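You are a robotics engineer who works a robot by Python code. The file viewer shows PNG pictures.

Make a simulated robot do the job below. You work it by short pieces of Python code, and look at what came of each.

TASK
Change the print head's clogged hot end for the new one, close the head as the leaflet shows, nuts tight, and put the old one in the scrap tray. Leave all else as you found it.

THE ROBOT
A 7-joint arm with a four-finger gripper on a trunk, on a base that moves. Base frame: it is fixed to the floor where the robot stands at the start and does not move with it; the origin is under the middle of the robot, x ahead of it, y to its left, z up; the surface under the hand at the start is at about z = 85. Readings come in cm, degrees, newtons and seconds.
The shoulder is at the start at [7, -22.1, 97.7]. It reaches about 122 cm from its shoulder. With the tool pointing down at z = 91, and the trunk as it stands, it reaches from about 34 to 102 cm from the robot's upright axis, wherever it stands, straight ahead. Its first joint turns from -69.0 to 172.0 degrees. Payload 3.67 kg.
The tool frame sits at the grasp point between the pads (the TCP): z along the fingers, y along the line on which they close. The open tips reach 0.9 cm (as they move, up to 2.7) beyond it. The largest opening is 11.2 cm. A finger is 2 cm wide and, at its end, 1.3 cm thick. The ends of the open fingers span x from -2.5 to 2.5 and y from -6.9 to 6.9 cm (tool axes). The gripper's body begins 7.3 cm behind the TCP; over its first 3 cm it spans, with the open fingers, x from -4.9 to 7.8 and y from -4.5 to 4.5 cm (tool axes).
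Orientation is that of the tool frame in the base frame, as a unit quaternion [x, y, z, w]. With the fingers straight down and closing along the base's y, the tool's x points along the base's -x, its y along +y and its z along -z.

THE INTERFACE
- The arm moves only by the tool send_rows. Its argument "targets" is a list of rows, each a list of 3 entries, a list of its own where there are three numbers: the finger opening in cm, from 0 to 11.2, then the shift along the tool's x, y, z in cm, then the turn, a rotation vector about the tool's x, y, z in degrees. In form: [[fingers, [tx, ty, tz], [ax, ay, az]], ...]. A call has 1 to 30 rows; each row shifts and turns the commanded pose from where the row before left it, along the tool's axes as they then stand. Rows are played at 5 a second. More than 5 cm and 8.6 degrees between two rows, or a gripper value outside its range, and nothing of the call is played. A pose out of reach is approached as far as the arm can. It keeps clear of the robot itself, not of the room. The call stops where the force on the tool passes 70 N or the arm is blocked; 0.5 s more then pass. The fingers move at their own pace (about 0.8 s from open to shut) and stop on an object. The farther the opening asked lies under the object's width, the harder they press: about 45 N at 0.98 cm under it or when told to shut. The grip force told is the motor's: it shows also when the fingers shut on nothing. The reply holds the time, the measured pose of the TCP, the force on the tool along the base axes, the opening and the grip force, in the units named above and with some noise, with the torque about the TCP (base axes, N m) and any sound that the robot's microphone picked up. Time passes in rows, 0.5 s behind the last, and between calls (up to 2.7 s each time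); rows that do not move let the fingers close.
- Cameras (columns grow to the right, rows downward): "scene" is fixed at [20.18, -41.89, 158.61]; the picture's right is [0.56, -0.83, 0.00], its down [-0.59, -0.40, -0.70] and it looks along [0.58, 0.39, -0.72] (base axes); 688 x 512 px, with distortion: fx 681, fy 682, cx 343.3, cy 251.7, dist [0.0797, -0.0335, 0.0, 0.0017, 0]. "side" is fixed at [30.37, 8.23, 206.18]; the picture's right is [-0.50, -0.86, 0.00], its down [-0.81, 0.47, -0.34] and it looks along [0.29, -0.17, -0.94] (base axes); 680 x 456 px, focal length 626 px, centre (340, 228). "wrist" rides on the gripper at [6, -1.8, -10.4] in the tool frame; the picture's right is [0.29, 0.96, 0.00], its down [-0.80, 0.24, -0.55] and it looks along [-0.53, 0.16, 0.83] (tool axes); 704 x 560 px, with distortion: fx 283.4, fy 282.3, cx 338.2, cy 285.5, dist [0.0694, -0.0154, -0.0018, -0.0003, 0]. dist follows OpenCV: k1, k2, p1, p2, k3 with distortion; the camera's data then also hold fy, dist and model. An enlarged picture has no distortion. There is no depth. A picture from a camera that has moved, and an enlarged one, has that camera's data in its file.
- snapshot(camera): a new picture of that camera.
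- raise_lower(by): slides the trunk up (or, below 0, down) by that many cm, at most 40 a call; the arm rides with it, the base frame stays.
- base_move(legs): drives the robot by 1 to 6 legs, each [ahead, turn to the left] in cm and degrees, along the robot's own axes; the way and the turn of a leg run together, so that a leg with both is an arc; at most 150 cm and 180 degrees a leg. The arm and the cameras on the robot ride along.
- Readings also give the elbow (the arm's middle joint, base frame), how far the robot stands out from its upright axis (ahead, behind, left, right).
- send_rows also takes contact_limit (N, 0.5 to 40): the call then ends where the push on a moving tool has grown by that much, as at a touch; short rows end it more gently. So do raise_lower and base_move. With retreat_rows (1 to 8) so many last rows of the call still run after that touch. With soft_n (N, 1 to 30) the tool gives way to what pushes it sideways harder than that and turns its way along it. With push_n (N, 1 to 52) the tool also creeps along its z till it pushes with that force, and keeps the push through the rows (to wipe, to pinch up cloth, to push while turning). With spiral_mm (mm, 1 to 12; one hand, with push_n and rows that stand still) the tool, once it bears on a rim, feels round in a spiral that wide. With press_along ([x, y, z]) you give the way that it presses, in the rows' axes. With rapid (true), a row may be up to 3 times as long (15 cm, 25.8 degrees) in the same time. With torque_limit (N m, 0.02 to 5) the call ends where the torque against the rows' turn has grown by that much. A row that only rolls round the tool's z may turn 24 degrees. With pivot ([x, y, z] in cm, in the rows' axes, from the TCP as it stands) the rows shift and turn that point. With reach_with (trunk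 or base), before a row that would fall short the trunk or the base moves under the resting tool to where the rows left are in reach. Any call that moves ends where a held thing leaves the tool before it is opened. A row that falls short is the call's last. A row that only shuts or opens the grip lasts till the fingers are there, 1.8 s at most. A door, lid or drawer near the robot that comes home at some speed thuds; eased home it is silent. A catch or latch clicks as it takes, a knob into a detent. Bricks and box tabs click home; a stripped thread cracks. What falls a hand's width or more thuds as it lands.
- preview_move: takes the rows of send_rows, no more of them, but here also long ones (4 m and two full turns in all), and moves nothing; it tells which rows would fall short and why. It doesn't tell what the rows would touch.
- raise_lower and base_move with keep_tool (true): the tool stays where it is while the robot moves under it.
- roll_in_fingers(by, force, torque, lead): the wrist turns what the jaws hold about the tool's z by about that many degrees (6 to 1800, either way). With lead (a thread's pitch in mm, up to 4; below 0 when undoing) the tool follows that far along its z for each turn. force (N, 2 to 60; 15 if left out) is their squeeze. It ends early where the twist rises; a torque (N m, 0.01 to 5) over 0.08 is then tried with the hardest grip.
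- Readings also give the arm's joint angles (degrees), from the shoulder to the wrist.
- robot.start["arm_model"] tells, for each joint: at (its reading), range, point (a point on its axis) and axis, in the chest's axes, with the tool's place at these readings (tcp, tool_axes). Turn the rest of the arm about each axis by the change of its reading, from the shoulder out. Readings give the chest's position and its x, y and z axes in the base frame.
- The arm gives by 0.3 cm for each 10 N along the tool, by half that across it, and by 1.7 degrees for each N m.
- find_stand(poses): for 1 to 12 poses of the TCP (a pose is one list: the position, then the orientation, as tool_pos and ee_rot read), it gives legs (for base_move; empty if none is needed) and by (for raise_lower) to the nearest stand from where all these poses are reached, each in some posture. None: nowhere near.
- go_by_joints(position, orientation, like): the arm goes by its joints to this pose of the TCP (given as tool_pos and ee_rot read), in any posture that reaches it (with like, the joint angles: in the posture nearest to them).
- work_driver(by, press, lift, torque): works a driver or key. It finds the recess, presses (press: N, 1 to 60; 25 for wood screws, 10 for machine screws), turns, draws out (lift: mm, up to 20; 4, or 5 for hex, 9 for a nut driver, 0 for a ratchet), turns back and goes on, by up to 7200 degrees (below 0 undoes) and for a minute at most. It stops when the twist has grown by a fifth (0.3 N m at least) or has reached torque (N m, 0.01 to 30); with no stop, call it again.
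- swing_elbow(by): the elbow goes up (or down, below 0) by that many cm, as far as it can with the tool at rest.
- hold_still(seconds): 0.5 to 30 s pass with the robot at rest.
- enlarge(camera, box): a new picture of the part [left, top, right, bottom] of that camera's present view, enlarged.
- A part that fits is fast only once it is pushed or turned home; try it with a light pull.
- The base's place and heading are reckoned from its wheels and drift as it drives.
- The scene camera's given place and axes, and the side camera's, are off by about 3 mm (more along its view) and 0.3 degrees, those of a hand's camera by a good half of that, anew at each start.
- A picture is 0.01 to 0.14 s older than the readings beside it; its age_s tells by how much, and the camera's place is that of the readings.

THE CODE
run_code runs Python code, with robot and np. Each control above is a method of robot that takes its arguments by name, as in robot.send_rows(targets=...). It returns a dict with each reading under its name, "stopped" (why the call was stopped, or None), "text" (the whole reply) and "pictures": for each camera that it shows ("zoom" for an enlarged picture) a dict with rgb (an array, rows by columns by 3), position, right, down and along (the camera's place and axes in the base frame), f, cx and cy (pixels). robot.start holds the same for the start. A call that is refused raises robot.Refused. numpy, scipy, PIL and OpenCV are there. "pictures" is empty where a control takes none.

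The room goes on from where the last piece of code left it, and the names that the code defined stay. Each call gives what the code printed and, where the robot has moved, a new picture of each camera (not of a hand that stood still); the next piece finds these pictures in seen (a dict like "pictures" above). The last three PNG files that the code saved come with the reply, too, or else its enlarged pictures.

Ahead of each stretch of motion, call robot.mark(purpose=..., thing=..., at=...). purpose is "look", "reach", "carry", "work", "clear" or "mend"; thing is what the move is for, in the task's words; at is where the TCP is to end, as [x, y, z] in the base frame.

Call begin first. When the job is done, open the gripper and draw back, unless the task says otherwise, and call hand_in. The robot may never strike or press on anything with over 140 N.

Request:
begin()

```text
The code runs in /workdir/runs/start0.
time_s: 0.0
tool_pos: [63.56, -1.74, 107.69]
ee_rot: [0.0, 1.0, -0.001, 0.0]
ft_force: [-0.2, 0.0, -0.2]
ft_torque: [0.03, 0.02, 0.02]
grip_width: 11.18
finger_force: 0.0
joint angles: [165.5, 1.0, 24.4, 102.8, -7.6, -64.5, 26.7]
elbow: [23.33, -21.45, 147.09]
trunk travel left (down, up): [-42.5, 41.5]
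robot x, y, heading: [0.05, -0.08, 0.1]
stands out: [69.9, 28.0, 30.0, 30.0]
chest position: [0.03, -0.05, 97.78]
chest axes: [[1.0, 0.0, -0.0001], [0.0, 1.0, 0.0002], [0.0001, -0.0002, 1.0]]
at 0 s; pictures: scene, wrist, side
```

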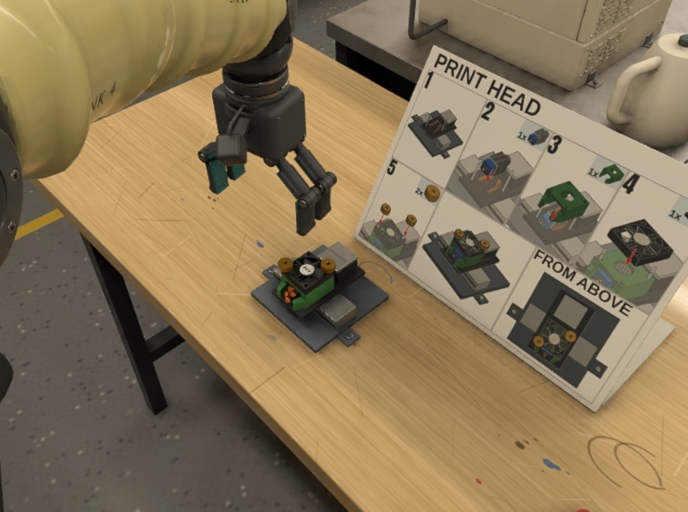

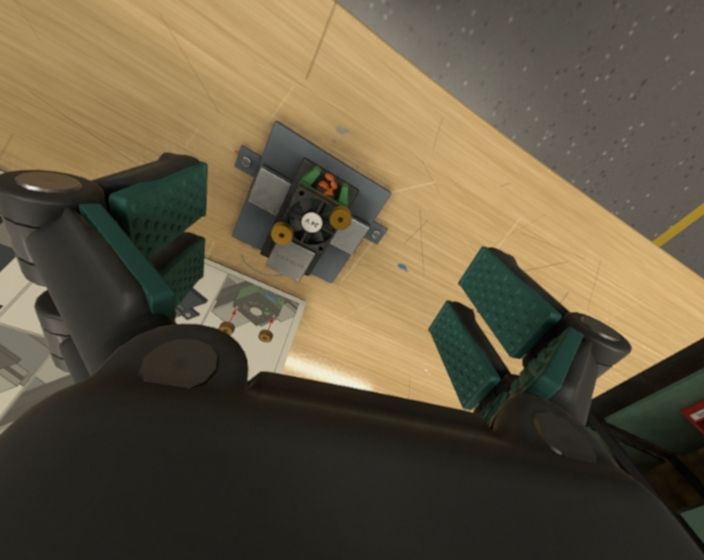

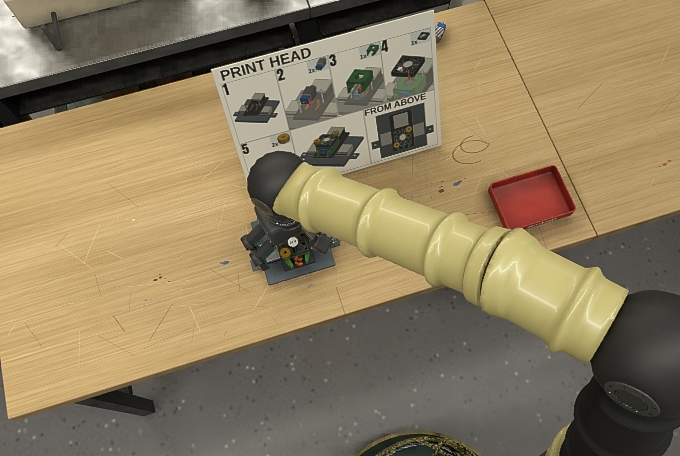

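```python
from PIL import Image
import json
def save(p,name): Image.fromarray(np.asarray(p['rgb']).astype('uint8')).save(name)
r=robot.enlarge(camera='scene',box=[350,40,688,420]); save(r['pictures']['zoom'],'a.png'); print({k:v for k,v in r['pictures']['zoom'].items() if k!='rgb'}, r['pictures']['zoom']['rgb'].shape)
r=robot.enlarge(camera='scene',box=[240,220,400,360]); save(r['pictures']['zoom'],'b.png')
r=robot.enlarge(camera='wrist',box=[220,110,400,290]); save(r['pictures']['zoom'],'c.png')
print(robot.start.keys())
print(robot.start['arm_model'])
for k,p in robot.start['pictures'].items(): print(k,{a:b for a,b in p.items() if a!='rgb'})
```

```text
{'position': array([ 20.18, -41.89, 158.61]), 'right': array([ 0.5628, -0.8266,  0.    ]), 'down': array([-0.5929, -0.4037, -0.6968]), 'along': array([ 0.5759,  0.3922, -0.7173]), 'f': 920.4, 'cx': 217.6, 'cy': 283.5, 'age_s': 0.105} (510, 688, 3)
dict_keys(['stopped', 'text', 'time_s', 'tool_pos', 'ee_rot', 'ft_force', 'ft_torque', 'grip_width', 'finger_force', 'joint angles', 'elbow', 'trunk travel left (down, up)', 'robot x, y, heading', 'stands out', 'chest position', 'chest axes', 'pictures', 'arm_model'])
{'at': [165.55, 1.02, 24.36, 102.83, -7.56, -64.53, 26.69], 'range': [[-66.0, 170.0], [-23.0, 147.0], [-147.0, 147.0], [2.0, 144.0], [-164.0, 164.0], [-115.0, 115.0], [-172.0, 172.0]], 'point': [[6.99, -13.6, 0.01], [6.99, -22.13, 0.01], [10.88, -22.4, 15.12], [23.19, -21.54, 49.56], [37.18, -15.03, 46.23], [63.51, -1.78, 32.2], [63.51, -1.78, 26.7]], 'axis': [[0.0, -1.0, 0.0002], [0.9684, -0.0001, -0.2494], [0.2494, -0.0176, 0.9682], [-0.3953, 0.9109, 0.1184], [0.8066, 0.4059, -0.4297], [0.4497, -0.8932, 0.0004], [0.0005, -0.0002, -1.0]], 'slides': [False, False, False, False, False, False, False], 'tcp': [63.52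, -1.78, 10.05], 'tool_axes': [[-1.0, -0.0006, -0.0005], [-0.0006, 1.0, -0.0002], [0.0005, -0.0002, -1.0]]}
scene {'position': array([ 20.18, -41.89, 158.61]), 'right': array([ 0.5628, -0.8266,  0.    ]), 'down': array([-0.5929, -0.4037, -0.6968]), 'along': array([ 0.5759,  0.3922, -0.7173]), 'f': 681.0, 'cx': 343.3, 'cy': 251.7, 'fy': 682.0, 'dist': array([ 0.0797, -0.0335,  0.    ,  0.0017,  0.    ]), 'model': 'radial', 'age_s': 0.105}
wrist {'position': array([ 57.55,  -3.65, 118.05]), 'right': array([-2.892e-01,  9.572e-01, -1.000e-04]), 'down': array([0.7971, 0.241 , 0.5537]), 'along': array([ 0.5301,  0.1601, -0.8327]), 'f': 283.4, 'cx': 338.2, 'cy': 285.5, 'fy': 282.3, 'dist': array([ 0.0694, -0.0154, -0.0018, -0.0003,  0.    ]), 'model': 'radial', 'age_s': 0.048}
side {'position': array([ 30.37,   8.23, 206.18]), 'right': array([-0.5038, -0.8638,  0.    ]), 'down': array([-0.8129,  0.4742, -0.3382]), 'along': array([ 0.2921, -0.1704, -0.9411]), 'f': 626.4, 'cx': 340.0, 'cy': 228.0, 'age_s': 0.053}
at 0 s; pictures: a.png, b.png, c.png
```

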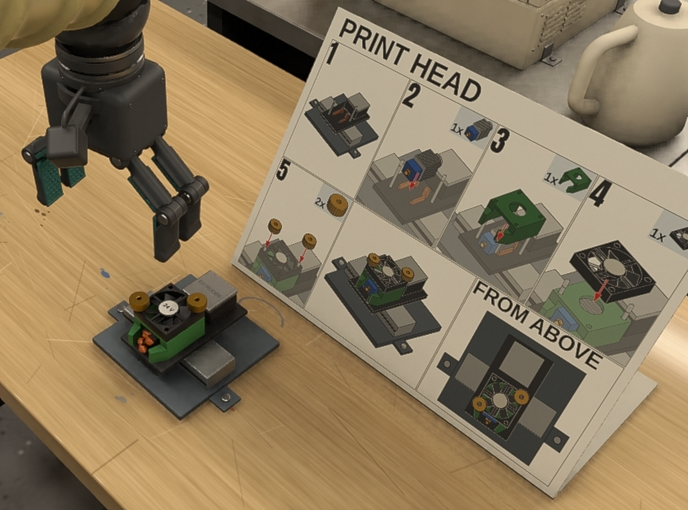

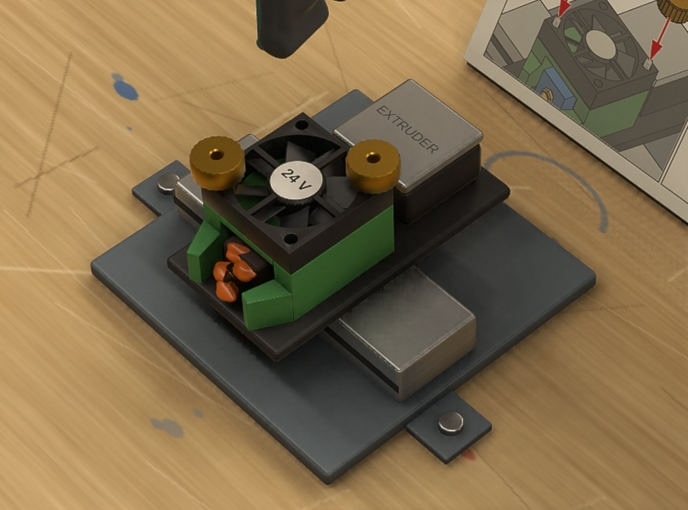

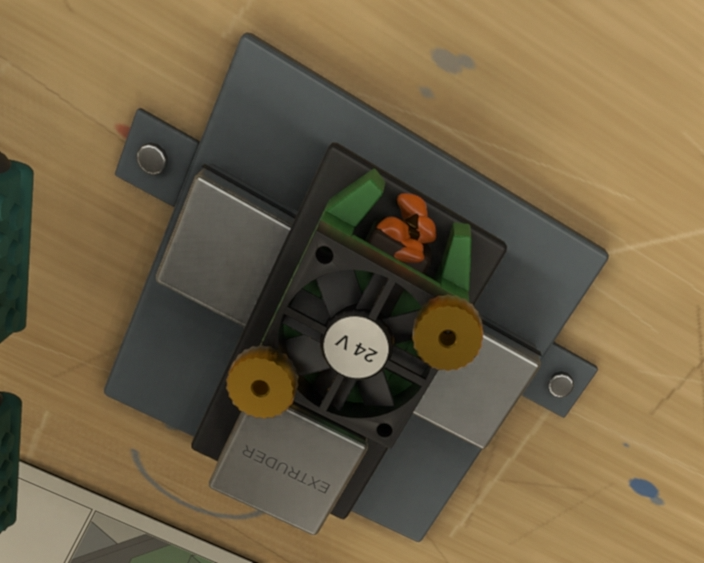

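```python
r=robot.enlarge(camera='scene',box=[400,70,560,220]); save(r['pictures']['zoom'],'a.png')
r=robot.enlarge(camera='scene',box=[505,140,688,320]); save(r['pictures']['zoom'],'b.png')
r=robot.enlarge(camera='scene',box=[350,165,520,310]); save(r['pictures']['zoom'],'c.png')
```

```text
at 0 s; pictures: a.png, b.png, c.png
```

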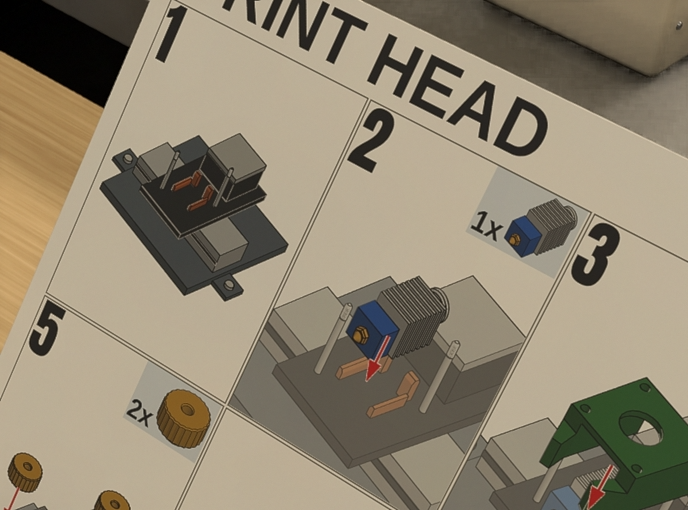

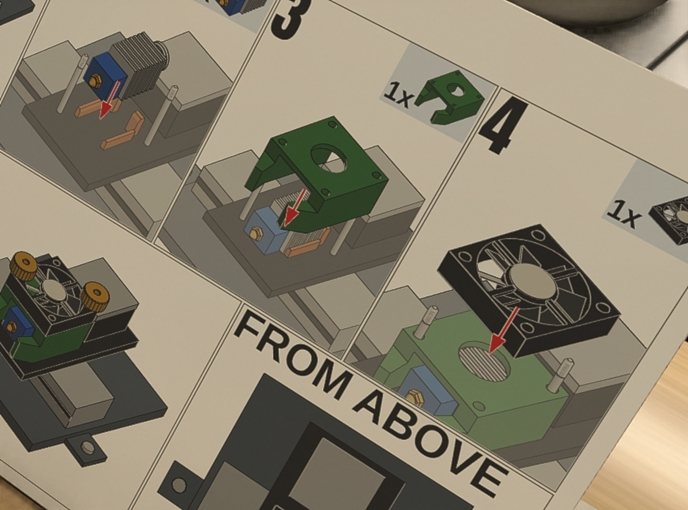

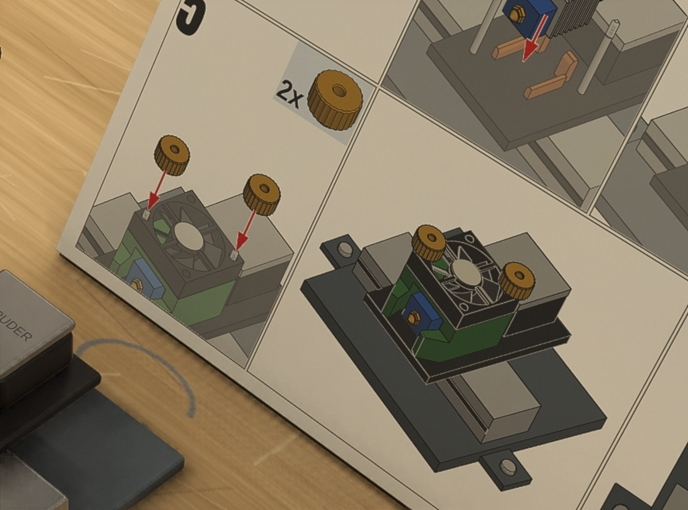

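```python
r=robot.enlarge(camera='scene',box=[490,260,640,400]); save(r['pictures']['zoom'],'a.png')
r=robot.enlarge(camera='side',box=[210,0,470,180]); save(r['pictures']['zoom'],'b.png')
r=robot.enlarge(camera='side',box=[400,0,490,70]); save(r['pictures']['zoom'],'c.png')
```

```text
at 0 s; pictures: a.png, b.png, c.png
```

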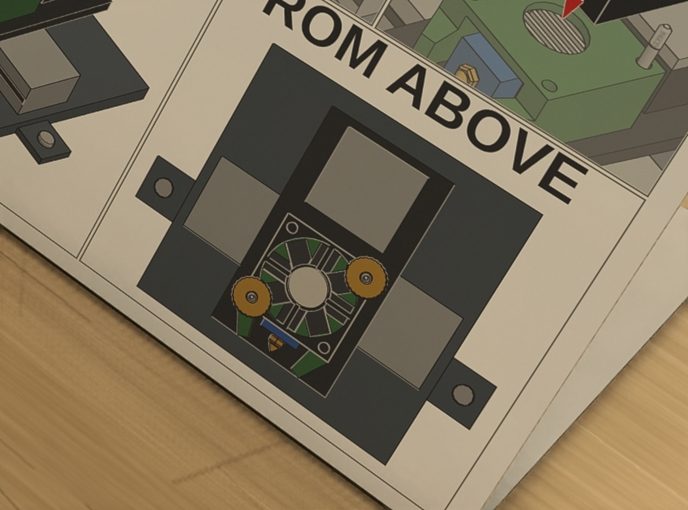

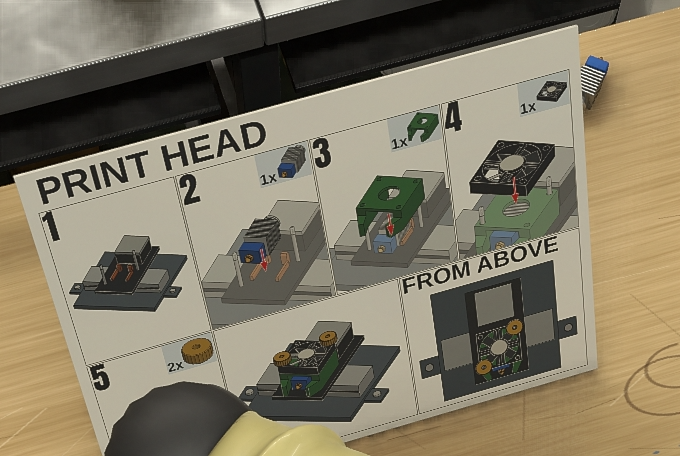

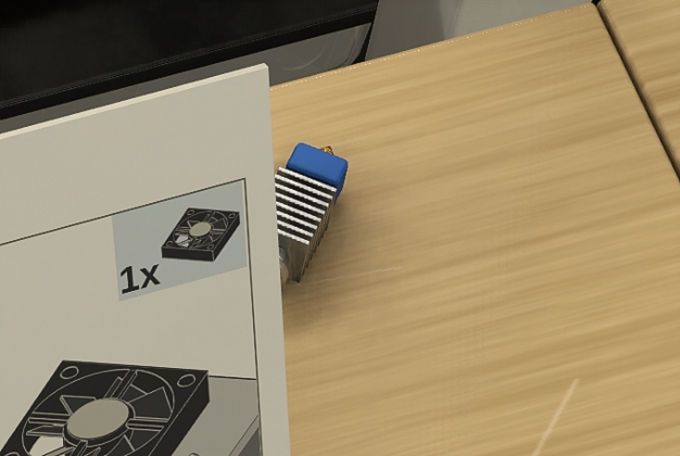

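```python
import cv2
from scipy.spatial.transform import Rotation as Rot
np.set_printoptions(precision=3,suppress=True,linewidth=150)
def ray(p,u,v):
    fx=p['f']; fy=p.get('fy',fx)
    if 'dist' in p and p['dist'] is not None:
        K=np.array([[fx,0,p['cx']],[0,fy,p['cy']],[0,0,1.]])
        x,y=cv2.undistortPoints(np.array([[[u,v]]],float),K,np.array(p['dist'],float))[0,0]
    else:
        x=(u-p['cx'])/fx; y=(v-p['cy'])/fy
    d=x*np.array(p['right'])+y*np.array(p['down'])+np.array(p['along'])
    return np.array(p['position'],float),d/np.linalg.norm(d)
def onz(p,u,v,z):
    o,d=ray(p,u,v); return o+d*(z-o[2])/d[2]
def proj(p,X):
    X=np.atleast_2d(np.array(X,float))-np.array(p['position'])
    z=X@np.array(p['along']); x=X@np.array(p['right'])/z; y=X@np.array(p['down'])/z
    if 'dist' in p and p['dist'] is not None:
        k1,k2,p1,p2,k3=p['dist']; r2=x*x+y*y; k=1+k1*r2+k2*r2**2+k3*r2**3
        x,y=x*k+2*p1*x*y+p2*(r2+2*x*x), y*k+p1*(r2+2*y*y)+2*p2*x*y
    return np.c_[p['f']*x+p['cx'],p.get('fy',p['f'])*y+p['cy']]
def tri(obs):
    A=np.zeros((3,3));b=np.zeros(3);R=[]
    for p,u,v in obs:
        o,d=ray(p,u,v);M=np.eye(3)-np.outer(d,d);A+=M;b+=M@o;R.append((o,M))
    X=np.linalg.solve(A,b)
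    return X,np.array([np.linalg.norm(M@(X-o)) for o,M in R])
def zoom(cam,box,name=None):
    p=robot.enlarge(camera=cam,box=[int(b) for b in box])['pictures']['zoom']
    if name: save(p,name)
    return p
S0=robot.start['pictures']
zs0=zoom('scene',[240,220,400,360]); zw0=zoom('wrist',[220,110,400,290])
zs1=zoom('scene',[262,240,362,315],'a.png')
zw1=zoom('wrist',[258,155,368,265],'b.png')
zd1=zoom('side',[245,215,345,290],'c.png')
for n,a,b in [('nutL',(217,155),(448,338)),('nutR',(373,158),(260,388)),('label',(296,181),(356,347)),('holeF',(291,238),(324,255)),('holeB',(302,124),(384,430)),('rivR',(451,421),(151,159)),('rivL',(168,181),(560,385)),('plateFR',(328,477),(246,35)),('plateFL',(92,267),(606,256)),('plateBR',(596,277),(106,391))]:
    print(n,tri([(zs0,*a),(zw0,*b)]))
sd=S0['side']
for n,uv in [('hot',(441,32)),('tray',(531,198)),('tray1',(489,183)),('tray2',(556,166)),('tray3',(575,211)),('tray4',(506,233)),('leaf br',(441,146)),('table corner',(9,417)),('seam',(597,237)),('seam2',(485,1))]:
    print(n,onz(sd,*uv,85),onz(sd,*uv,87))
print(tri([(S0['scene'],434,46),(sd,211,68)]))
print(onz(S0['scene'],356,236,85),onz(S0['scene'],596,411,85),onz(S0['scene'],675,328,85))
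```

```text
nutL (array([66.566, -0.842, 93.197]), array([0.183, 0.183]))
nutR (array([69.615, -5.652, 93.211]), array([0.145, 0.145]))
label (array([68.088, -3.241, 91.902]), array([0.156, 0.156]))
holeF (array([65.656, -4.789, 92.034]), array([0.178, 0.178]))
holeB (array([70.547, -1.71 , 91.877]), array([0.16, 0.16]))
rivR (array([ 66.226, -11.314,  85.523]), array([0.19, 0.19]))
rivL (array([69.832,  4.731, 85.516]), array([0.169, 0.169]))
plateFR (array([61.732, -8.955, 85.393]), array([0.22, 0.22]))
plateFL (array([64.817,  4.567, 85.23 ]), array([0.186, 0.186]))
plateBR (array([ 75.337, -12.009,  85.222]), array([0.164, 0.164]))
hot [ 97.863 -58.223  85.   ] [ 96.75  -57.127  87.   ]
tray [ 53.615 -51.58   85.   ] [ 53.231 -50.593  87.   ]
tray1 [ 60.858 -45.954  85.   ] [ 60.355 -45.06   87.   ]
tray2 [ 56.917 -60.556  85.   ] [ 56.479 -59.42   87.   ]
tray3 [ 46.644 -57.74   85.   ] [ 46.376 -56.651  87.   ]
tray4 [ 49.899 -42.554  85.   ] [ 49.577 -41.716  87.   ]
leaf br [ 73.241 -42.002  85.   ] [ 72.534 -41.173  87.   ]
table corner [66.736 58.08  85.   ] [66.136 57.258 87.   ]
seam [ 39.814 -58.126  85.   ] [ 39.658 -57.03   87.   ]
seam2 [ 99.96  -72.039  85.   ] [ 98.812 -70.714  87.   ]
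(array([ 97.301,  -4.327, 111.258]), array([0.094, 0.094]))
[83.165 -1.364 85.   ] [ 74.28  -42.113  85.   ] [ 92.475 -46.246  85.   ]
at 0 s; pictures: a.png, b.png, c.png
```

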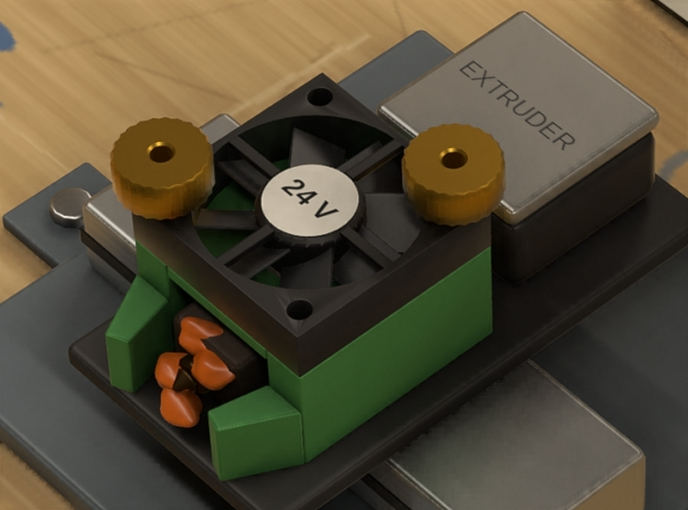

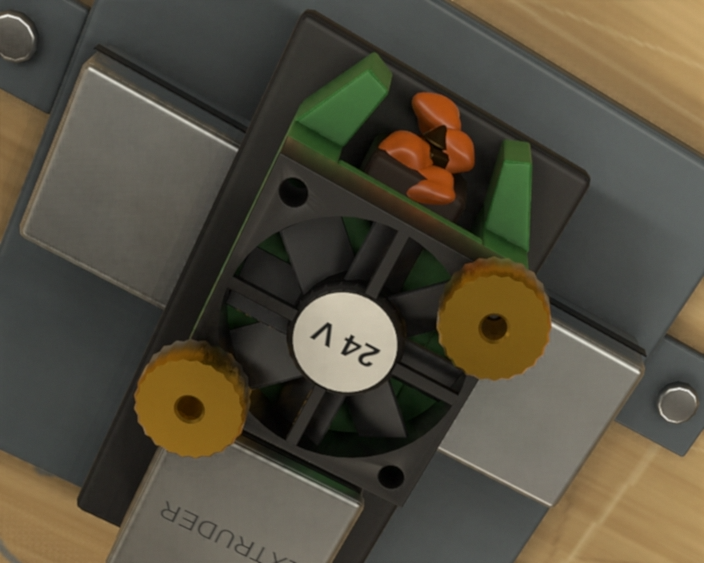

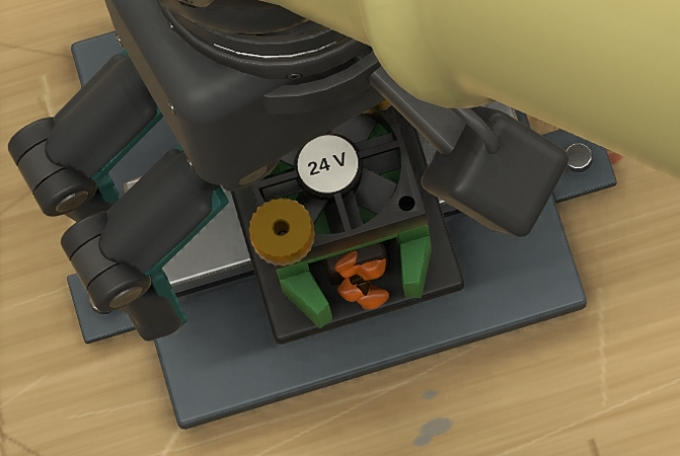

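```python
zf0=zoom('scene',[190,120,350,240],'a.png')
zfl=zoom('wrist',[70,140,230,330],'b.png')
zfr=zoom('wrist',[415,235,595,425],'c.png')
def Rz_down(yaw):
    return (Rot.from_euler('z',yaw,degrees=True)*Rot.from_quat([0,1,0,0]))
for P,y in [([97,-57.5,88.5],-12),([97,-57.5,100],-12),([53.5,-51.5,90],-12)]:
    print(robot.find_stand(poses=[P+list(Rz_down(y).as_quat())])['text'])
print(robot.start['text'])
```

```text
legs: [[0.0, -45.0], [21.21, 0.0], [0.0, 45.0]]
by: 0.0
legs: [[22.5, 0.0]]
by: 0.0
legs: []
by: 0.0
time_s: 0.0
tool_pos: [63.56, -1.74, 107.69]
ee_rot: [0.0, 1.0, -0.001, 0.0]
ft_force: [-0.2, 0.0, -0.2]
ft_torque: [0.03, 0.02, 0.02]
grip_width: 11.18
finger_force: 0.0
joint angles: [165.5, 1.0, 24.4, 102.8, -7.6, -64.5, 26.7]
elbow: [23.33, -21.45, 147.09]
trunk travel left (down, up): [-42.5, 41.5]
robot x, y, heading: [0.05, -0.08, 0.1]
stands out: [69.9, 28.0, 30.0, 30.0]
chest position: [0.03, -0.05, 97.78]
chest axes: [[1.0, 0.0, -0.0001], [0.0, 1.0, 0.0002], [0.0001, -0.0002, 1.0]]
at 0 s; pictures: scene, wrist, side, a.png, b.png, c.png
```

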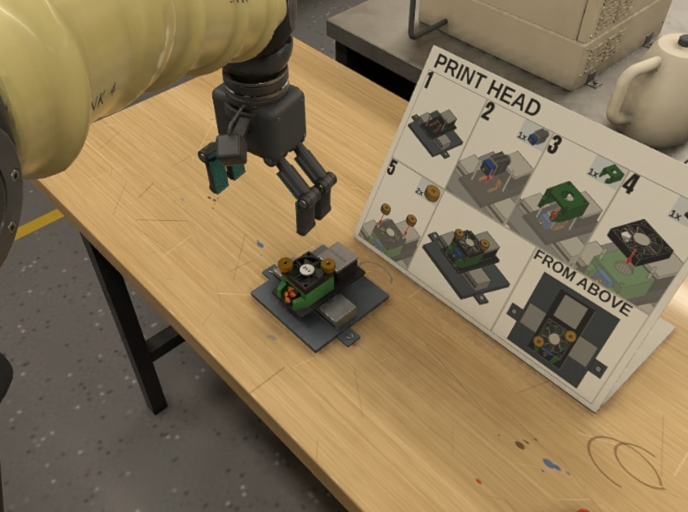

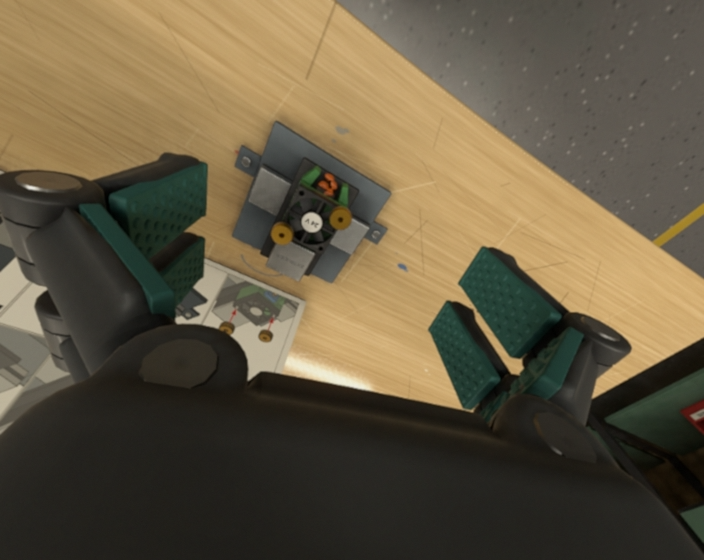

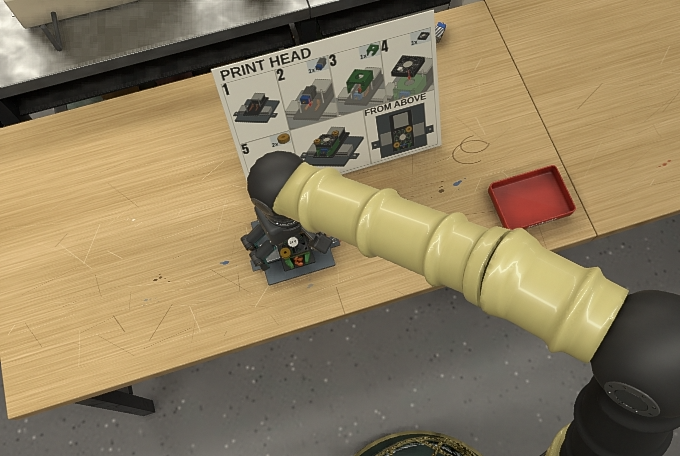

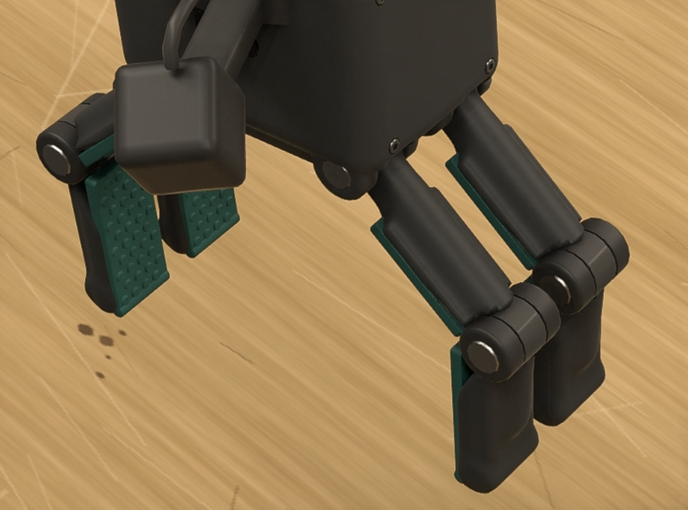

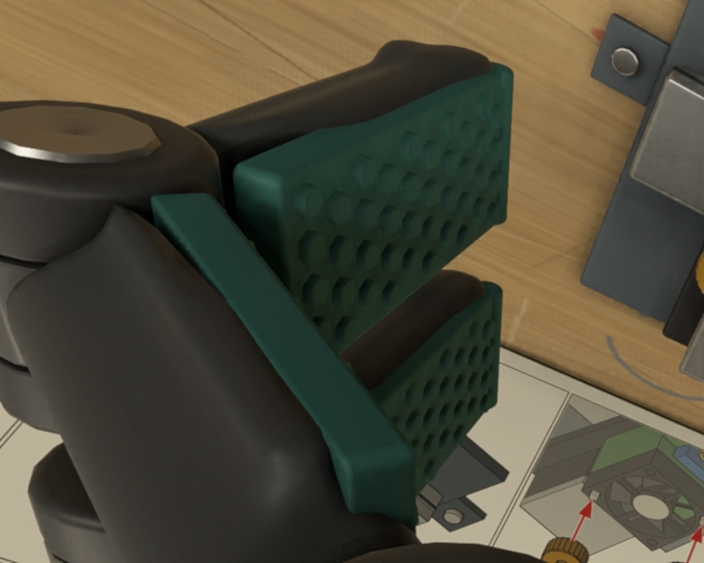

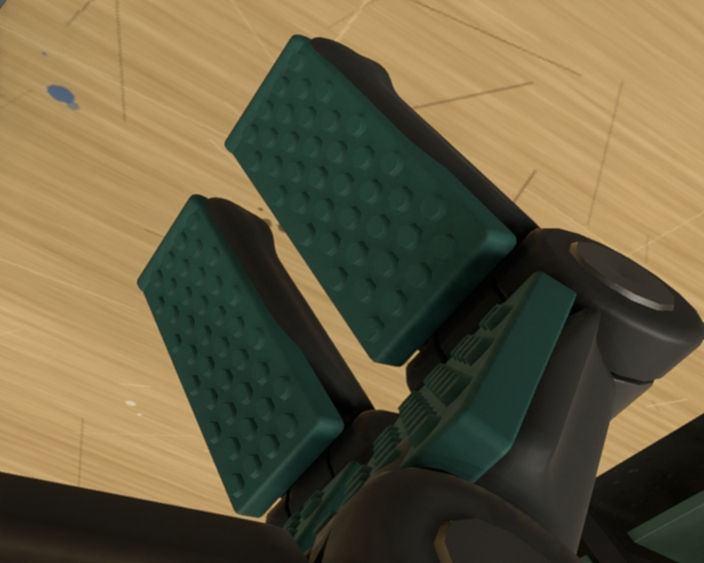

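```python
def pose_of(r): return np.array(r['tool_pos'],float),Rot.from_quat(r['ee_rot'])
def intool(p,r):
    P,R=pose_of(r); q=dict(p); Ri=R.inv()
    q['position']=Ri.apply(np.array(p['position'])-P)
    for k in('right','down','along'): q[k]=Ri.apply(np.array(p[k]))
    return q
def onplane(p,u,v,ax,val):
    o,d=ray(p,u,v); return o+d*(val-o[ax])/d[ax]
tl=intool(zfl,robot.start); tr=intool(zfr,robot.start)
print(tl['position'])
for uv in [(513,66),(507,221),(502,286),(497,404),(282,178)]: print(onplane(tl,*uv,1,-5.59))
for uv in [(295,35),(225,145),(193,195),(137,284),(490,232),(375,360),(325,418),(235,512)]: print(onplane(tr,*uv,1,5.59))
ts=intool(zf0,robot.start)
for uv in [(120,317),(169,279),(192,257),(239,219)]: print(onplane(ts,*uv,1,5.59))
r=robot.hold_still.__doc__; print(r)
print([m for m in dir(robot) if not m.startswith('_')])
```

```text
[  6.01   -1.931 -10.356]
[ 2.827 -5.59   0.21 ]
[ 0.87  -5.59   0.272]
[-0.042 -5.59   0.211]
[-2.001 -5.59   0.248]
[ 2.919 -5.59  -4.247]
[2.585 5.59  0.859]
[0.587 5.59  0.854]
[-0.442  5.59   0.856]
[-2.474  5.59   0.836]
[ 2.644  5.59  -3.735]
[ 0.729  5.59  -3.744]
[-0.268  5.59  -3.771]
[-2.289  5.59  -3.721]
[2.128 5.59  1.201]
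[0.116 5.59  1.261]
[-0.873  5.59   1.157]
[-2.897  5.59   1.165]
None
['Refused', 'start']
at 0 s; pictures: none, as the robot has not moved
```

```python
for i in range(8):
    r=robot.snapshot(camera='wrist'); p=r['pictures']['wrist']
    print(r.get('time_s'),r.get('tool_pos'),r.get('ee_rot'),p['position'],p['along'],p['right'],r.get('grip_width'),r.get('ft_force'))
print(r.keys()); print(r['text'])
```

```text
None None None [ 57.55  -3.65 118.05] [ 0.53   0.16  -0.833] [-0.289  0.957 -0.   ] None None
None None None [ 57.55  -3.65 118.05] [ 0.53   0.16  -0.833] [-0.289  0.957 -0.   ] None None
None None None [ 57.55  -3.65 118.05] [ 0.53   0.16  -0.833] [-0.289  0.957 -0.   ] None None
None None None [ 57.55  -3.65 118.05] [ 0.53   0.16  -0.833] [-0.289  0.957 -0.   ] None None
None None None [ 57.55  -3.65 118.05] [ 0.53   0.16  -0.833] [-0.289  0.957 -0.   ] None None
None None None [ 57.55  -3.65 118.05] [ 0.53   0.16  -0.833] [-0.289  0.957 -0.   ] None None
None None None [ 57.55  -3.65 118.05] [ 0.53   0.16  -0.833] [-0.289  0.957 -0.   ] None None
None None None [ 57.55  -3.65 118.05] [ 0.53   0.16  -0.833] [-0.289  0.957 -0.   ] None None
dict_keys(['stopped', 'text', 'taken', 'pictures'])
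taken
at 0 s; pictures: none, as the robot has not moved
```

```python
from scipy.spatial.transform import Slerp
class C: pass
st=C(); st.P=np.array([63.55,-1.80,107.7]); st.R=Rz_down(0); st.g=11.2; st.log=[]
def show(r):
    keys=['stopped','time_s','tool_pos','ee_rot','ft_force','ft_torque','grip_width','finger_force','joint angles']
    print({k:r.get(k) for k in keys})
    P,R=pose_of(r)
    print('  meas-cmd',P-st.P,'rot',(R*st.R.inv()).as_rotvec(degrees=True),'yaw',round(yaw_of(R),2))
    extra=[l for l in r['text'].split('\n') if l.split(':')[0] not in keys+['elbow','trunk travel left (down, up)','robot x, y, heading','stands out','chest position','chest axes']]
    if extra: print('  ',extra)
def yaw_of(R):
    y=R.apply([0,1,0]); return float(np.degrees(np.arctan2(-y[0],y[1])))
def rows_from(poses):
    P,R=st.P.copy(),st.R; rows=[]
    for (Pn,Rn,g) in poses:
        rows.append([float(g),[float(x) for x in R.inv().apply(Pn-P)],[float(x) for x in (R.inv()*Rn).as_rotvec(degrees=True)]])
        P,R=np.array(Pn,float),Rn
    return rows
def plan(wps,v=3.5,w=7.0,blend=2.0,acc=1.2,vend=None):
    """wps: list of (P, yaw or Rot or None, g or None[, vmax]); rounded corners, eased ends"""
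    Ps=[st.P.copy()];Rs=[st.R];Gs=[st.g];Vs=[]
    for wp in wps:
        Ps.append(np.array(wp[0],float))
        y=wp[1] if len(wp)>1 else None
        Rs.append(Rs[-1] if y is None else (y if isinstance(y,Rot) else Rz_down(y)))
        g=wp[2] if len(wp)>2 else None
        Gs.append(Gs[-1] if g is None else g); Vs.append(wp[3] if len(wp)>3 else v)
    n=len(Ps)-1
    L=np.array([max(np.linalg.norm(Ps[i+1]-Ps[i]),1e-6) for i in range(n)])
    us=np.linspace(0,n,400*n+1); sl=Slerp(np.arange(n+1),Rot.concatenate(Rs)); RR=sl(us)
    PP=np.array([np.interp(us,np.arange(n+1),np.array(Ps)[:,k]) for k in range(3)]).T
    for i in range(1,n):
        b=min(blend,0.45*L[i-1],0.45*L[i])
        if b<0.05: continue
        u0=i-b/L[i-1];u1=i+b/L[i]; A=Ps[i]+(Ps[i-1]-Ps[i])*b/L[i-1]; B=Ps[i]+(Ps[i+1]-Ps[i])*b/L[i]
        m=(us>=u0)&(us<=u1); t=np.where(us[m]<=i,0.5*(us[m]-u0)/(i-u0),0.5+0.5*(us[m]-i)/(u1-i))[:,None]
        PP[m]=(1-t)**2*A+2*t*(1-t)*Ps[i]+t**2*B
    GG=np.interp(us,np.arange(n+1),Gs)
    dp=np.linalg.norm(np.diff(PP,axis=0),axis=1); da=np.degrees((RR[:-1].inv()*RR[1:]).magnitude())
    ds=np.maximum(np.maximum(dp,da*v/w),1e-7)
    vm=np.array([Vs[min(int(u),n-1)] for u in us]); vm[0]=0.15; vm[-1]=0.1 if vend is None else vend
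    for i in range(1,len(vm)): vm[i]=min(vm[i],np.sqrt(vm[i-1]**2+2*acc*ds[i-1]))
    for i in range(len(vm)-2,-1,-1): vm[i]=min(vm[i],np.sqrt(vm[i+1]**2+2*acc*ds[i]))
    T=np.r_[0,np.cumsum(ds/((vm[1:]+vm[:-1])/2))]; N=max(1,int(np.ceil(T[-1])))
    out=[]
    for k in range(1,N+1):
        u=min(np.interp(T[-1]*k/N,T,us),n)
        out.append((np.array([np.interp(u,us,PP[:,j]) for j in range(3)]),sl([u])[0],float(np.interp(u,us,GG))))
    return out
def play(poses,**kw):
    r=None
    for i in range(0,len(poses),30):
        ch=poses[i:i+30]
        r=robot.send_rows(targets=rows_from(ch),**kw)
        st.P,st.R,st.g=np.array(ch[-1][0],float),ch[-1][1],ch[-1][2]
        st.log.append((st.P.copy(),st.R,r)); st.r=r
        show(r)
        if r['stopped']:
            st.P,st.R=pose_of(r); break
    return r
def go(wps,still=0,v=3.5,w=7.0,blend=2.0,acc=1.2,**kw):
    ps=plan(wps,v=v,w=w,blend=blend,acc=acc); ps+= [ps[-1]]*still
    return play(ps,**kw)
YAW=-12.75
print(onz(zw1,494,328,93.05),onz(zw1,189,408,93.05),onz(zd1,281,227,93.05),onz(zs1,160,152,93.05),onz(zs1,453,159,93.05))
robot.mark(purpose='reach',thing='front nut',at=[66.5,-0.75,94.9])
r=go([([66.5,-0.75,98.6],YAW,3.6)],v=2.0,still=1)
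print(r['pictures']['wrist']['position'], intool(r['pictures']['wrist'],r)['position'])
```

```text
[66.473 -0.73  93.05 ] [69.533 -5.607 93.05 ] [66.471 -0.844 93.05 ] [66.855 -0.779 93.05 ] [69.903 -5.588 93.05 ]
{'stopped': None, 'time_s': 2.0, 'tool_pos': [66.41, -0.71, 98.46], 'ee_rot': [0.113, 0.994, -0.002, 0.0], 'ft_force': [-0.3, -0.2, 0.3], 'ft_torque': [-0.02, 0.03, -0.03], 'grip_width': 3.55, 'finger_force': 0.0, 'joint angles': [159.7, -4.7, 20.6, 104.3, -3.7, -55.3, 35.9]}
  meas-cmd [-0.09  0.04 -0.14] rot [-0.228  0.025 -0.221] yaw -12.97
   ["joints allow a turn about the tool's z of: [50.0, -260.0]"]
Traceback (most recent call last):
  File "code8", line 69, in <module>
    print(r['pictures']['wrist']['position'], intool(r['pictures']['wrist'],r)['position'])
          ~~~~~~~~~~~~~^^^^^^^^^
KeyError: 'wrist'
at 2 s; pictures: scene, wrist, side
```

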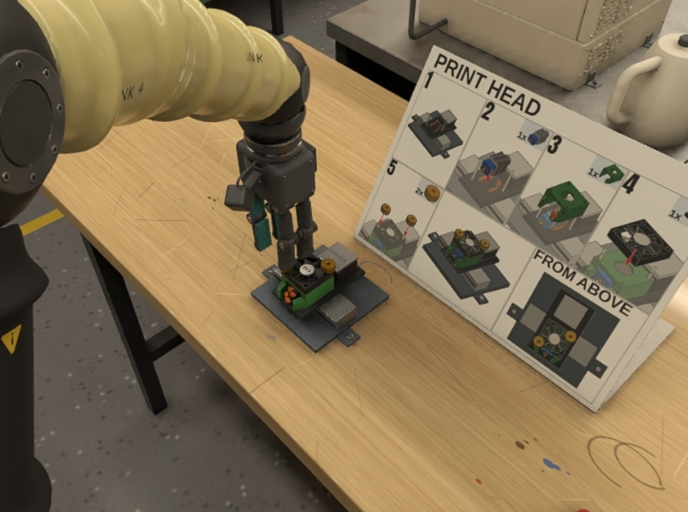

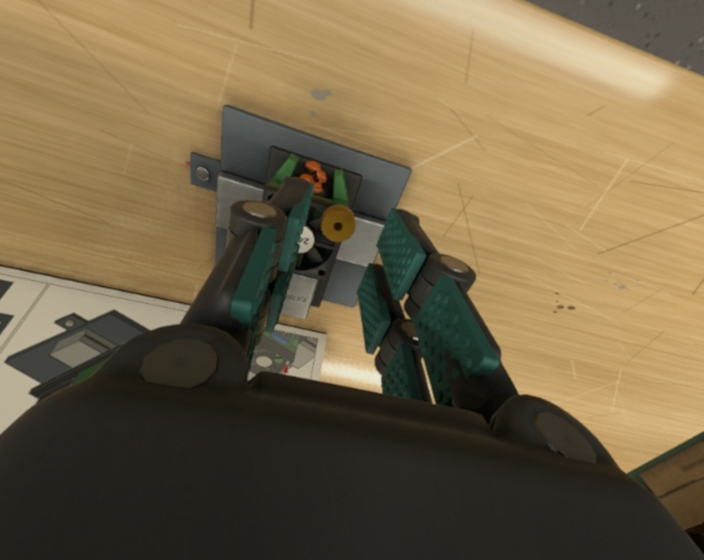

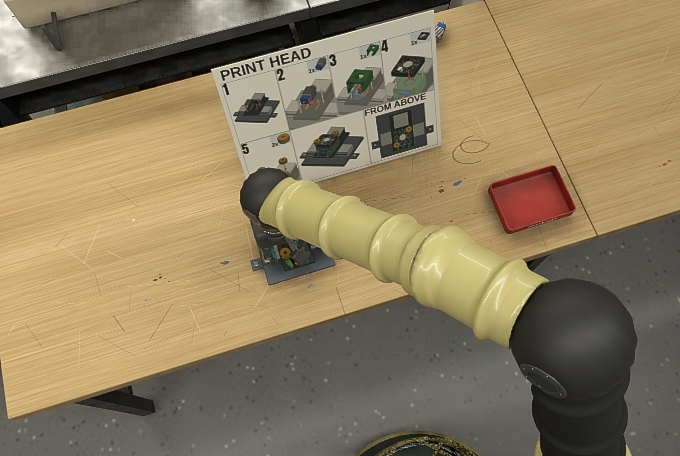

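```python
r1=st.r
zw2=zoom('wrist',[270,160,410,280],'a.png')
zw2b=zoom('wrist',[280,195,440,365],'b.png')
zs2=zoom('scene',[235,205,355,295],'c.png')
print(zw2['position'],intool(zw2,r1)['position'],intool(zw2,r1)['along'],intool(zw2,r1)['right'],intool(S0['wrist'],robot.start)['along'],intool(S0['wrist'],robot.start)['right'])
print(r1['text'])
```

```text
[ 60.19  -1.16 108.86] [  5.956  -1.876 -10.395] [-0.53   0.16   0.833] [ 0.289  0.957 -0.   ] [-0.53   0.162  0.832] [ 0.289  0.957 -0.002]
time_s: 2.0
tool_pos: [66.41, -0.71, 98.46]
ee_rot: [0.113, 0.994, -0.002, 0.0]
ft_force: [-0.3, -0.2, 0.3]
ft_torque: [-0.02, 0.03, -0.03]
grip_width: 3.55
finger_force: 0.0
joint angles: [159.7, -4.7, 20.6, 104.3, -3.7, -55.3, 35.9]
elbow: [28.16, -16.81, 144.96]
joints allow a turn about the tool's z of: [50.0, -260.0]
trunk travel left (down, up): [-42.5, 41.5]
robot x, y, heading: [0.05, -0.08, 0.1]
stands out: [73.0, 28.0, 30.0, 30.0]
chest position: [0.03, -0.01, 97.78]
chest axes: [[1.0, 0.0, -0.0001], [0.0, 1.0, -0.0003], [0.0001, 0.0003, 1.0]]
at 2 s; pictures: a.png, b.png, c.png
```

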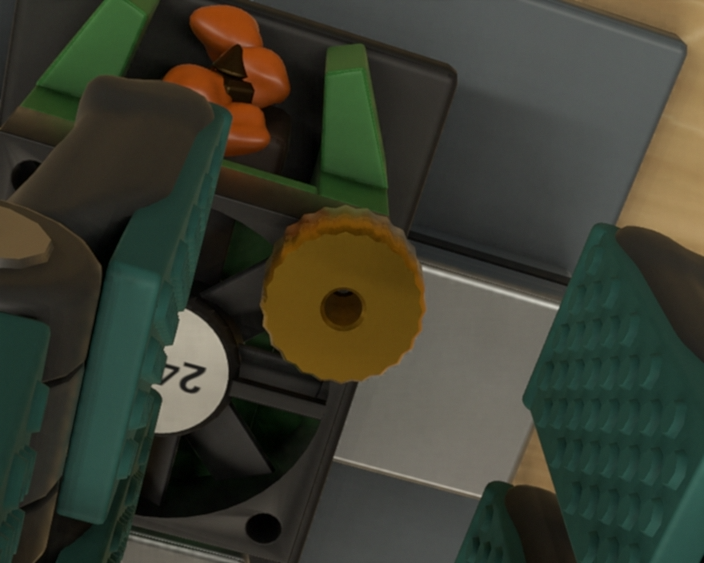

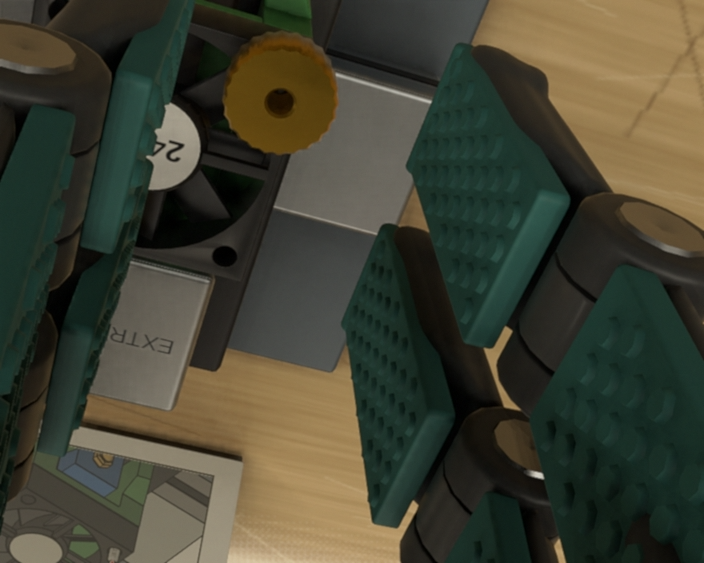

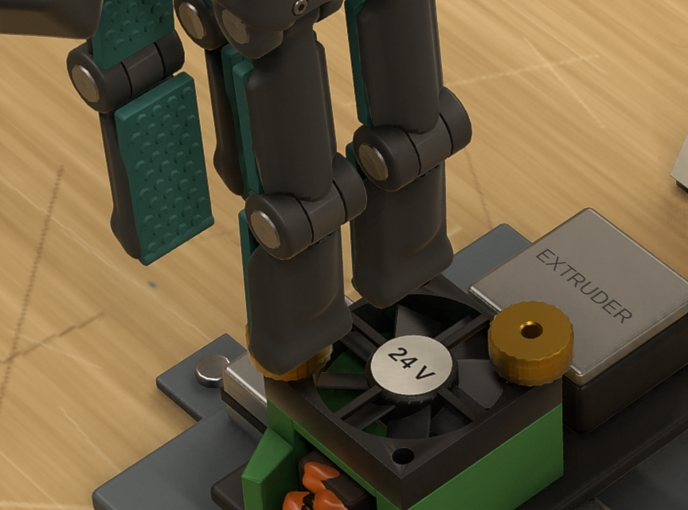

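```python
from scipy.optimize import least_squares
M0=np.array([5.98,-1.85,-10.39])
al=np.array([-0.530,0.160,0.8328]); al/=np.linalg.norm(al); rt=np.array([0.2892,0.9573,0.]); rt-=al*(rt@al); rt/=np.linalg.norm(rt); dn=np.cross(al,rt)
CR0=np.c_[rt,dn,al]
def camtool(p,pos,CR):
    q=dict(p); q['position']=pos; q['right'],q['down'],q['along']=CR.T; return q
obs=[(zfl,513,66,2.5,-1,11.18,0),(zfl,507,221,.5,-1,11.18,0),(zfl,502,286,-.5,-1,11.18,0),(zfl,497,404,-2.5,-1,11.18,0),
(zfr,295,35,2.5,1,11.18,0),(zfr,225,145,.5,1,11.18,0),(zfr,193,195,-.5,1,11.18,0),(zfr,137,284,-2.5,1,11.18,0),
(zw2,597,224,2.5,1,3.57,1),(zw2,523,401,.5,1,3.57,1),(zw2,488,483,-.5,1,3.57,1),(zw2,231,113,2.5,-1,3.57,1),(zw2b,341,325,-2.5,1,3.57,1)]
def res(x):
    pos=M0+x[:3]; CR=Rot.from_rotvec(x[3:6],degrees=True).as_matrix()@CR0; out=[]
    for p,u,v,X,s,g,k in obs:
        out+=list((proj(camtool(p,pos,CR),[X,s*(g/2+x[8]),x[6+k]])[0]-[u,v])/2.5)
    return np.r_[out,x[:3]/0.16,x[3:6]/0.17,x[8]/0.1]
s=least_squares(res,np.r_[np.zeros(6),0.9,2.6,0]); print(s.x,np.round(s.fun,1)); print(np.sqrt(np.diag(np.linalg.inv(s.jac.T@s.jac))))
print(tri([(zw1,494,328),(zw2,342,308)]),tri([(zw1,390,476),(zw2,263,528)]),tri([(zw0,606,256),(zw2,686,41)]))
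ts=intool(zs2,r1)
for uv in [(147,265),(214,224)]: print(onplane(ts,*uv,1,1.78))
```

```text
[-0.113  0.088  0.     0.012  0.005 -0.015  0.694  2.427  0.034] [ 0.1  1.  -0.6 -0.   0.   0.4 -0.3 -0.3 -0.1 -0.3 -0.5  0.3 -0.3  0.  -0.4 -0.4  0.1 -0.4 -0.   0.7  0.7 -0.   0.6 -0.8  0.1  0.2 -0.7  0.5  0.
  0.1  0.  -0.1  0.3]
[0.036 0.041 0.16  0.151 0.162 0.107 0.167 0.177 0.017]
(array([66.173, -0.829, 93.876]), array([0.006, 0.006])) (array([70.081, -1.702, 92.476]), array([0.003, 0.003])) (array([63.924,  3.836, 88.738]), array([0.026, 0.026]))
[2.053 1.78  2.965]
[0.105 1.78  2.973]
at 2 s; pictures: none, as the robot has not moved
```

```python
def camR(p): 
    M=np.c_[p['right'],p['down'],p['along']]; U,_,Vt=np.linalg.svd(M); return U@Vt
def toolpose(pw):
    R=camR(pw)@CR0.T; return np.array(pw['position'])-R@M0,R
cal=dict(wrist=np.zeros(6),scene=np.zeros(6),side=np.zeros(6))
def fix(p,cam,c=None):
    c=cal[cam] if c is None else c
    dR=Rot.from_rotvec(c[3:6],degrees=True).as_matrix()
    if cam=='wrist':
        P,R=toolpose(p); return camtool(p,P+R@(M0+c[:3]),R@dR@CR0)
    return camtool(p,np.array(p['position'])+c[:3],dR@camR(p))
# observations: name -> list of (cam,pic,u,v,sigma)
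OB={}
def ob(n,cam,p,u,v,s=2.0): OB.setdefault(n,[]).append((cam,p,u,v,s))
for n,a,b in [('label',(296,181),(356,347)),('rivR',(451,421),(151,159)),('rivL',(168,181),(560,385)),('plateFL',(92,267),(606,256)),('plateBR',(596,277),(106,391))]:
    ob(n,'scene',zs0,*a,2.5); ob(n,'wrist',zw0,*b,2.5)
ob('nutL','scene',zs1,160,152);ob('nutL','wrist',zw1,494,328);ob('nutL','side',zd1,281,227);ob('nutL','wrist',zw2,342,308)
ob('nutR','scene',zs1,453,159);ob('nutR','wrist',zw1,189,408);ob('nutR','scene',zs2,531,330)
ob('holeF','scene',zs1,299,310);ob('holeF','wrist',zw1,293,192);ob('holeF','side',zd1,406,203)
ob('holeB','scene',zs1,320,97);ob('holeB','wrist',zw1,390,476);ob('holeB','wrist',zw2,263,528)
ob('label','side',zd1,328,163);ob('label','wrist',zw1,345,342);ob('label','scene',zs1,310,200)
ob('rivR','side',zd1,578,155);ob('plateFL','wrist',zw2,686,41,3);ob('plateFL','side',zd1,182,425,3)
PADS=[('wrist',p,p,u,v,X,s_,g,k) for (p,u,v,X,s_,g,k) in obs]
PADS+=[('scene',zf0,S0['wrist'],u,v,X,1,11.18,0) for u,v,X in [(120,317,2.5),(169,279,.5),(192,257,-.5),(239,219,-2.5)]]
PADS+=[('scene',zs2,zw2,u,v,X,1,3.57,1) for u,v,X in [(147,265,2.5),(214,224,.5)]]
def BA(verbose=True):
    names=list(OB); X0=np.array([tri([(fix(p,c),u,v) for c,p,u,v,s in OB[n]])[0] for n in names])
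    def res(x):
        cs=dict(wrist=x[:6],scene=x[6:12],side=x[12:18]); out=[]
        for i,n in enumerate(names):
            for c,p,u,v,s in OB[n]: out+=list((proj(fix(p,c,cs[c]),x[21+3*i:24+3*i])[0]-[u,v])/s)
        for c,p,pw,u,v,X,s_,g,k in PADS:
            P,R=toolpose(pw); out+=list((proj(fix(p,c,cs[c]),P+R@[X,s_*(g/2+x[20]),x[18+k]])[0]-[u,v])/2.5)
        return np.r_[out,x[:3]/0.16,x[3:6]/0.17,x[6:9]/0.35,x[9:12]/0.3,x[12:15]/0.35,x[15:18]/0.3,x[20]/0.1,(x[18]-0.85)/0.1]
    s=least_squares(res,np.r_[cal['wrist'],cal['scene'],cal['side'],0.8,2.5,0,X0.ravel()])
    sd_=np.sqrt(np.diag(np.linalg.inv(s.jac.T@s.jac)))
    cal['wrist'],cal['scene'],cal['side']=s.x[:6],s.x[6:12],s.x[12:18]
    PT={n:s.x[21+3*i:24+3*i] for i,n in enumerate(names)}
    if verbose:
        print(cal,s.x[18:21],'rms',np.sqrt(np.mean(s.fun**2)),'max',np.abs(s.fun).max())
        for i,n in enumerate(names): print(n,PT[n],sd_[21+3*i:24+3*i])
    return PT
PT=BA()
print(np.linalg.norm(PT['nutL']-PT['nutR']),np.linalg.norm(PT['holeF']-PT['holeB']))
print(toolpose(zw2)[0],toolpose(zw0)[0])
f=fix(zw2,'wrist'); print(np.linalg.norm(onz(f,261,305,PT['nutL'][2])-onz(f,425,305,PT['nutL'][2])))
f=fix(zs1,'scene'); 
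for uv in [(302,339),(301,377),(303,463)]:
    o,d=ray(f,*uv); c=onz(f,302,339,PT['holeF'][2]); t=(c[:2]-o[:2])@d[:2]/(d[:2]@d[:2]); print(o+t*d)
```

```text
{'wrist': array([-0.097,  0.111,  0.088,  0.123, -0.022, -0.001]), 'scene': array([ 0.025,  0.182, -0.187,  0.242,  0.081, -0.015]), 'side': array([ 0.01 , -0.022, -0.044,  0.038, -0.029, -0.003])} [0.796 2.552 0.04 ] rms 0.3394604436705847 max 1.1205867148894413
label [67.856 -3.126 92.328] [0.067 0.038 0.153]
rivR [ 66.056 -11.095  85.858] [0.094 0.062 0.23 ]
rivL [69.553  4.732 86.024] [0.201 0.171 0.394]
plateFL [64.616  4.643 85.611] [0.072 0.071 0.243]
plateBR [ 75.014 -11.781  85.661] [0.164 0.083 0.265]
nutL [66.334 -0.763 93.648] [0.05  0.024 0.141]
nutR [69.351 -5.505 93.599] [0.073 0.039 0.148]
holeF [65.489 -4.622 92.295] [0.059 0.036 0.15 ]
holeB [70.216 -1.649 92.347] [0.073 0.028 0.149]
5.61998513025976 5.5847207873168045
[66.428 -0.736 98.465] [ 63.531  -1.799 107.661]
1.939832456845248
[64.933 -5.102 92.295]
[64.89  -5.05  91.202]
[64.844 -4.994 88.644]
at 2 s; pictures: none, as the robot has not moved
```

```python
def overlay(p,cam,curves,name,scale=1,crop=None):
    im=np.ascontiguousarray(np.asarray(p['rgb']).astype('uint8')); f=fix(p,cam)
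    if scale!=1: im=cv2.resize(im,None,fx=scale,fy=scale,interpolation=cv2.INTER_CUBIC)
    for c,col in curves:
        uv=(proj(f,c)+0.5)*scale-0.5
        cv2.polylines(im,[np.round(uv*16).astype(np.int32)],False,col,1,cv2.LINE_AA,4)
    if crop: im=im[crop[1]*scale:crop[3]*scale,crop[0]*scale:crop[2]*scale]
    Image.fromarray(im).save(name)
def circ(c,r,dz=0):
    t=np.linspace(0,2*np.pi,60); return np.c_[c[0]+r*np.cos(t),c[1]+r*np.sin(t),np.full(60,c[2]+dz)]
cv=[]
for n in('nutL','nutR'): cv+=[(circ(PT[n],1.0),(255,0,0)),(circ(PT[n],1.0,-1.0),(0,255,255))]
q=[PT['nutL'],PT['holeF'],PT['nutR'],PT['holeB'],PT['nutL']]; q=np.array(q); q[:,2]=92.3
cv.append((q,(255,255,0)))
overlay(zs1,'scene',cv,'a.png',2,(80,50,540,400))
overlay(zw2,'wrist',cv,'b.png',2,(200,150,500,560))
zl=zoom('scene',[362,172,452,240],'c.png')
```

```text
at 2 s; pictures: a.png, b.png, c.png
```

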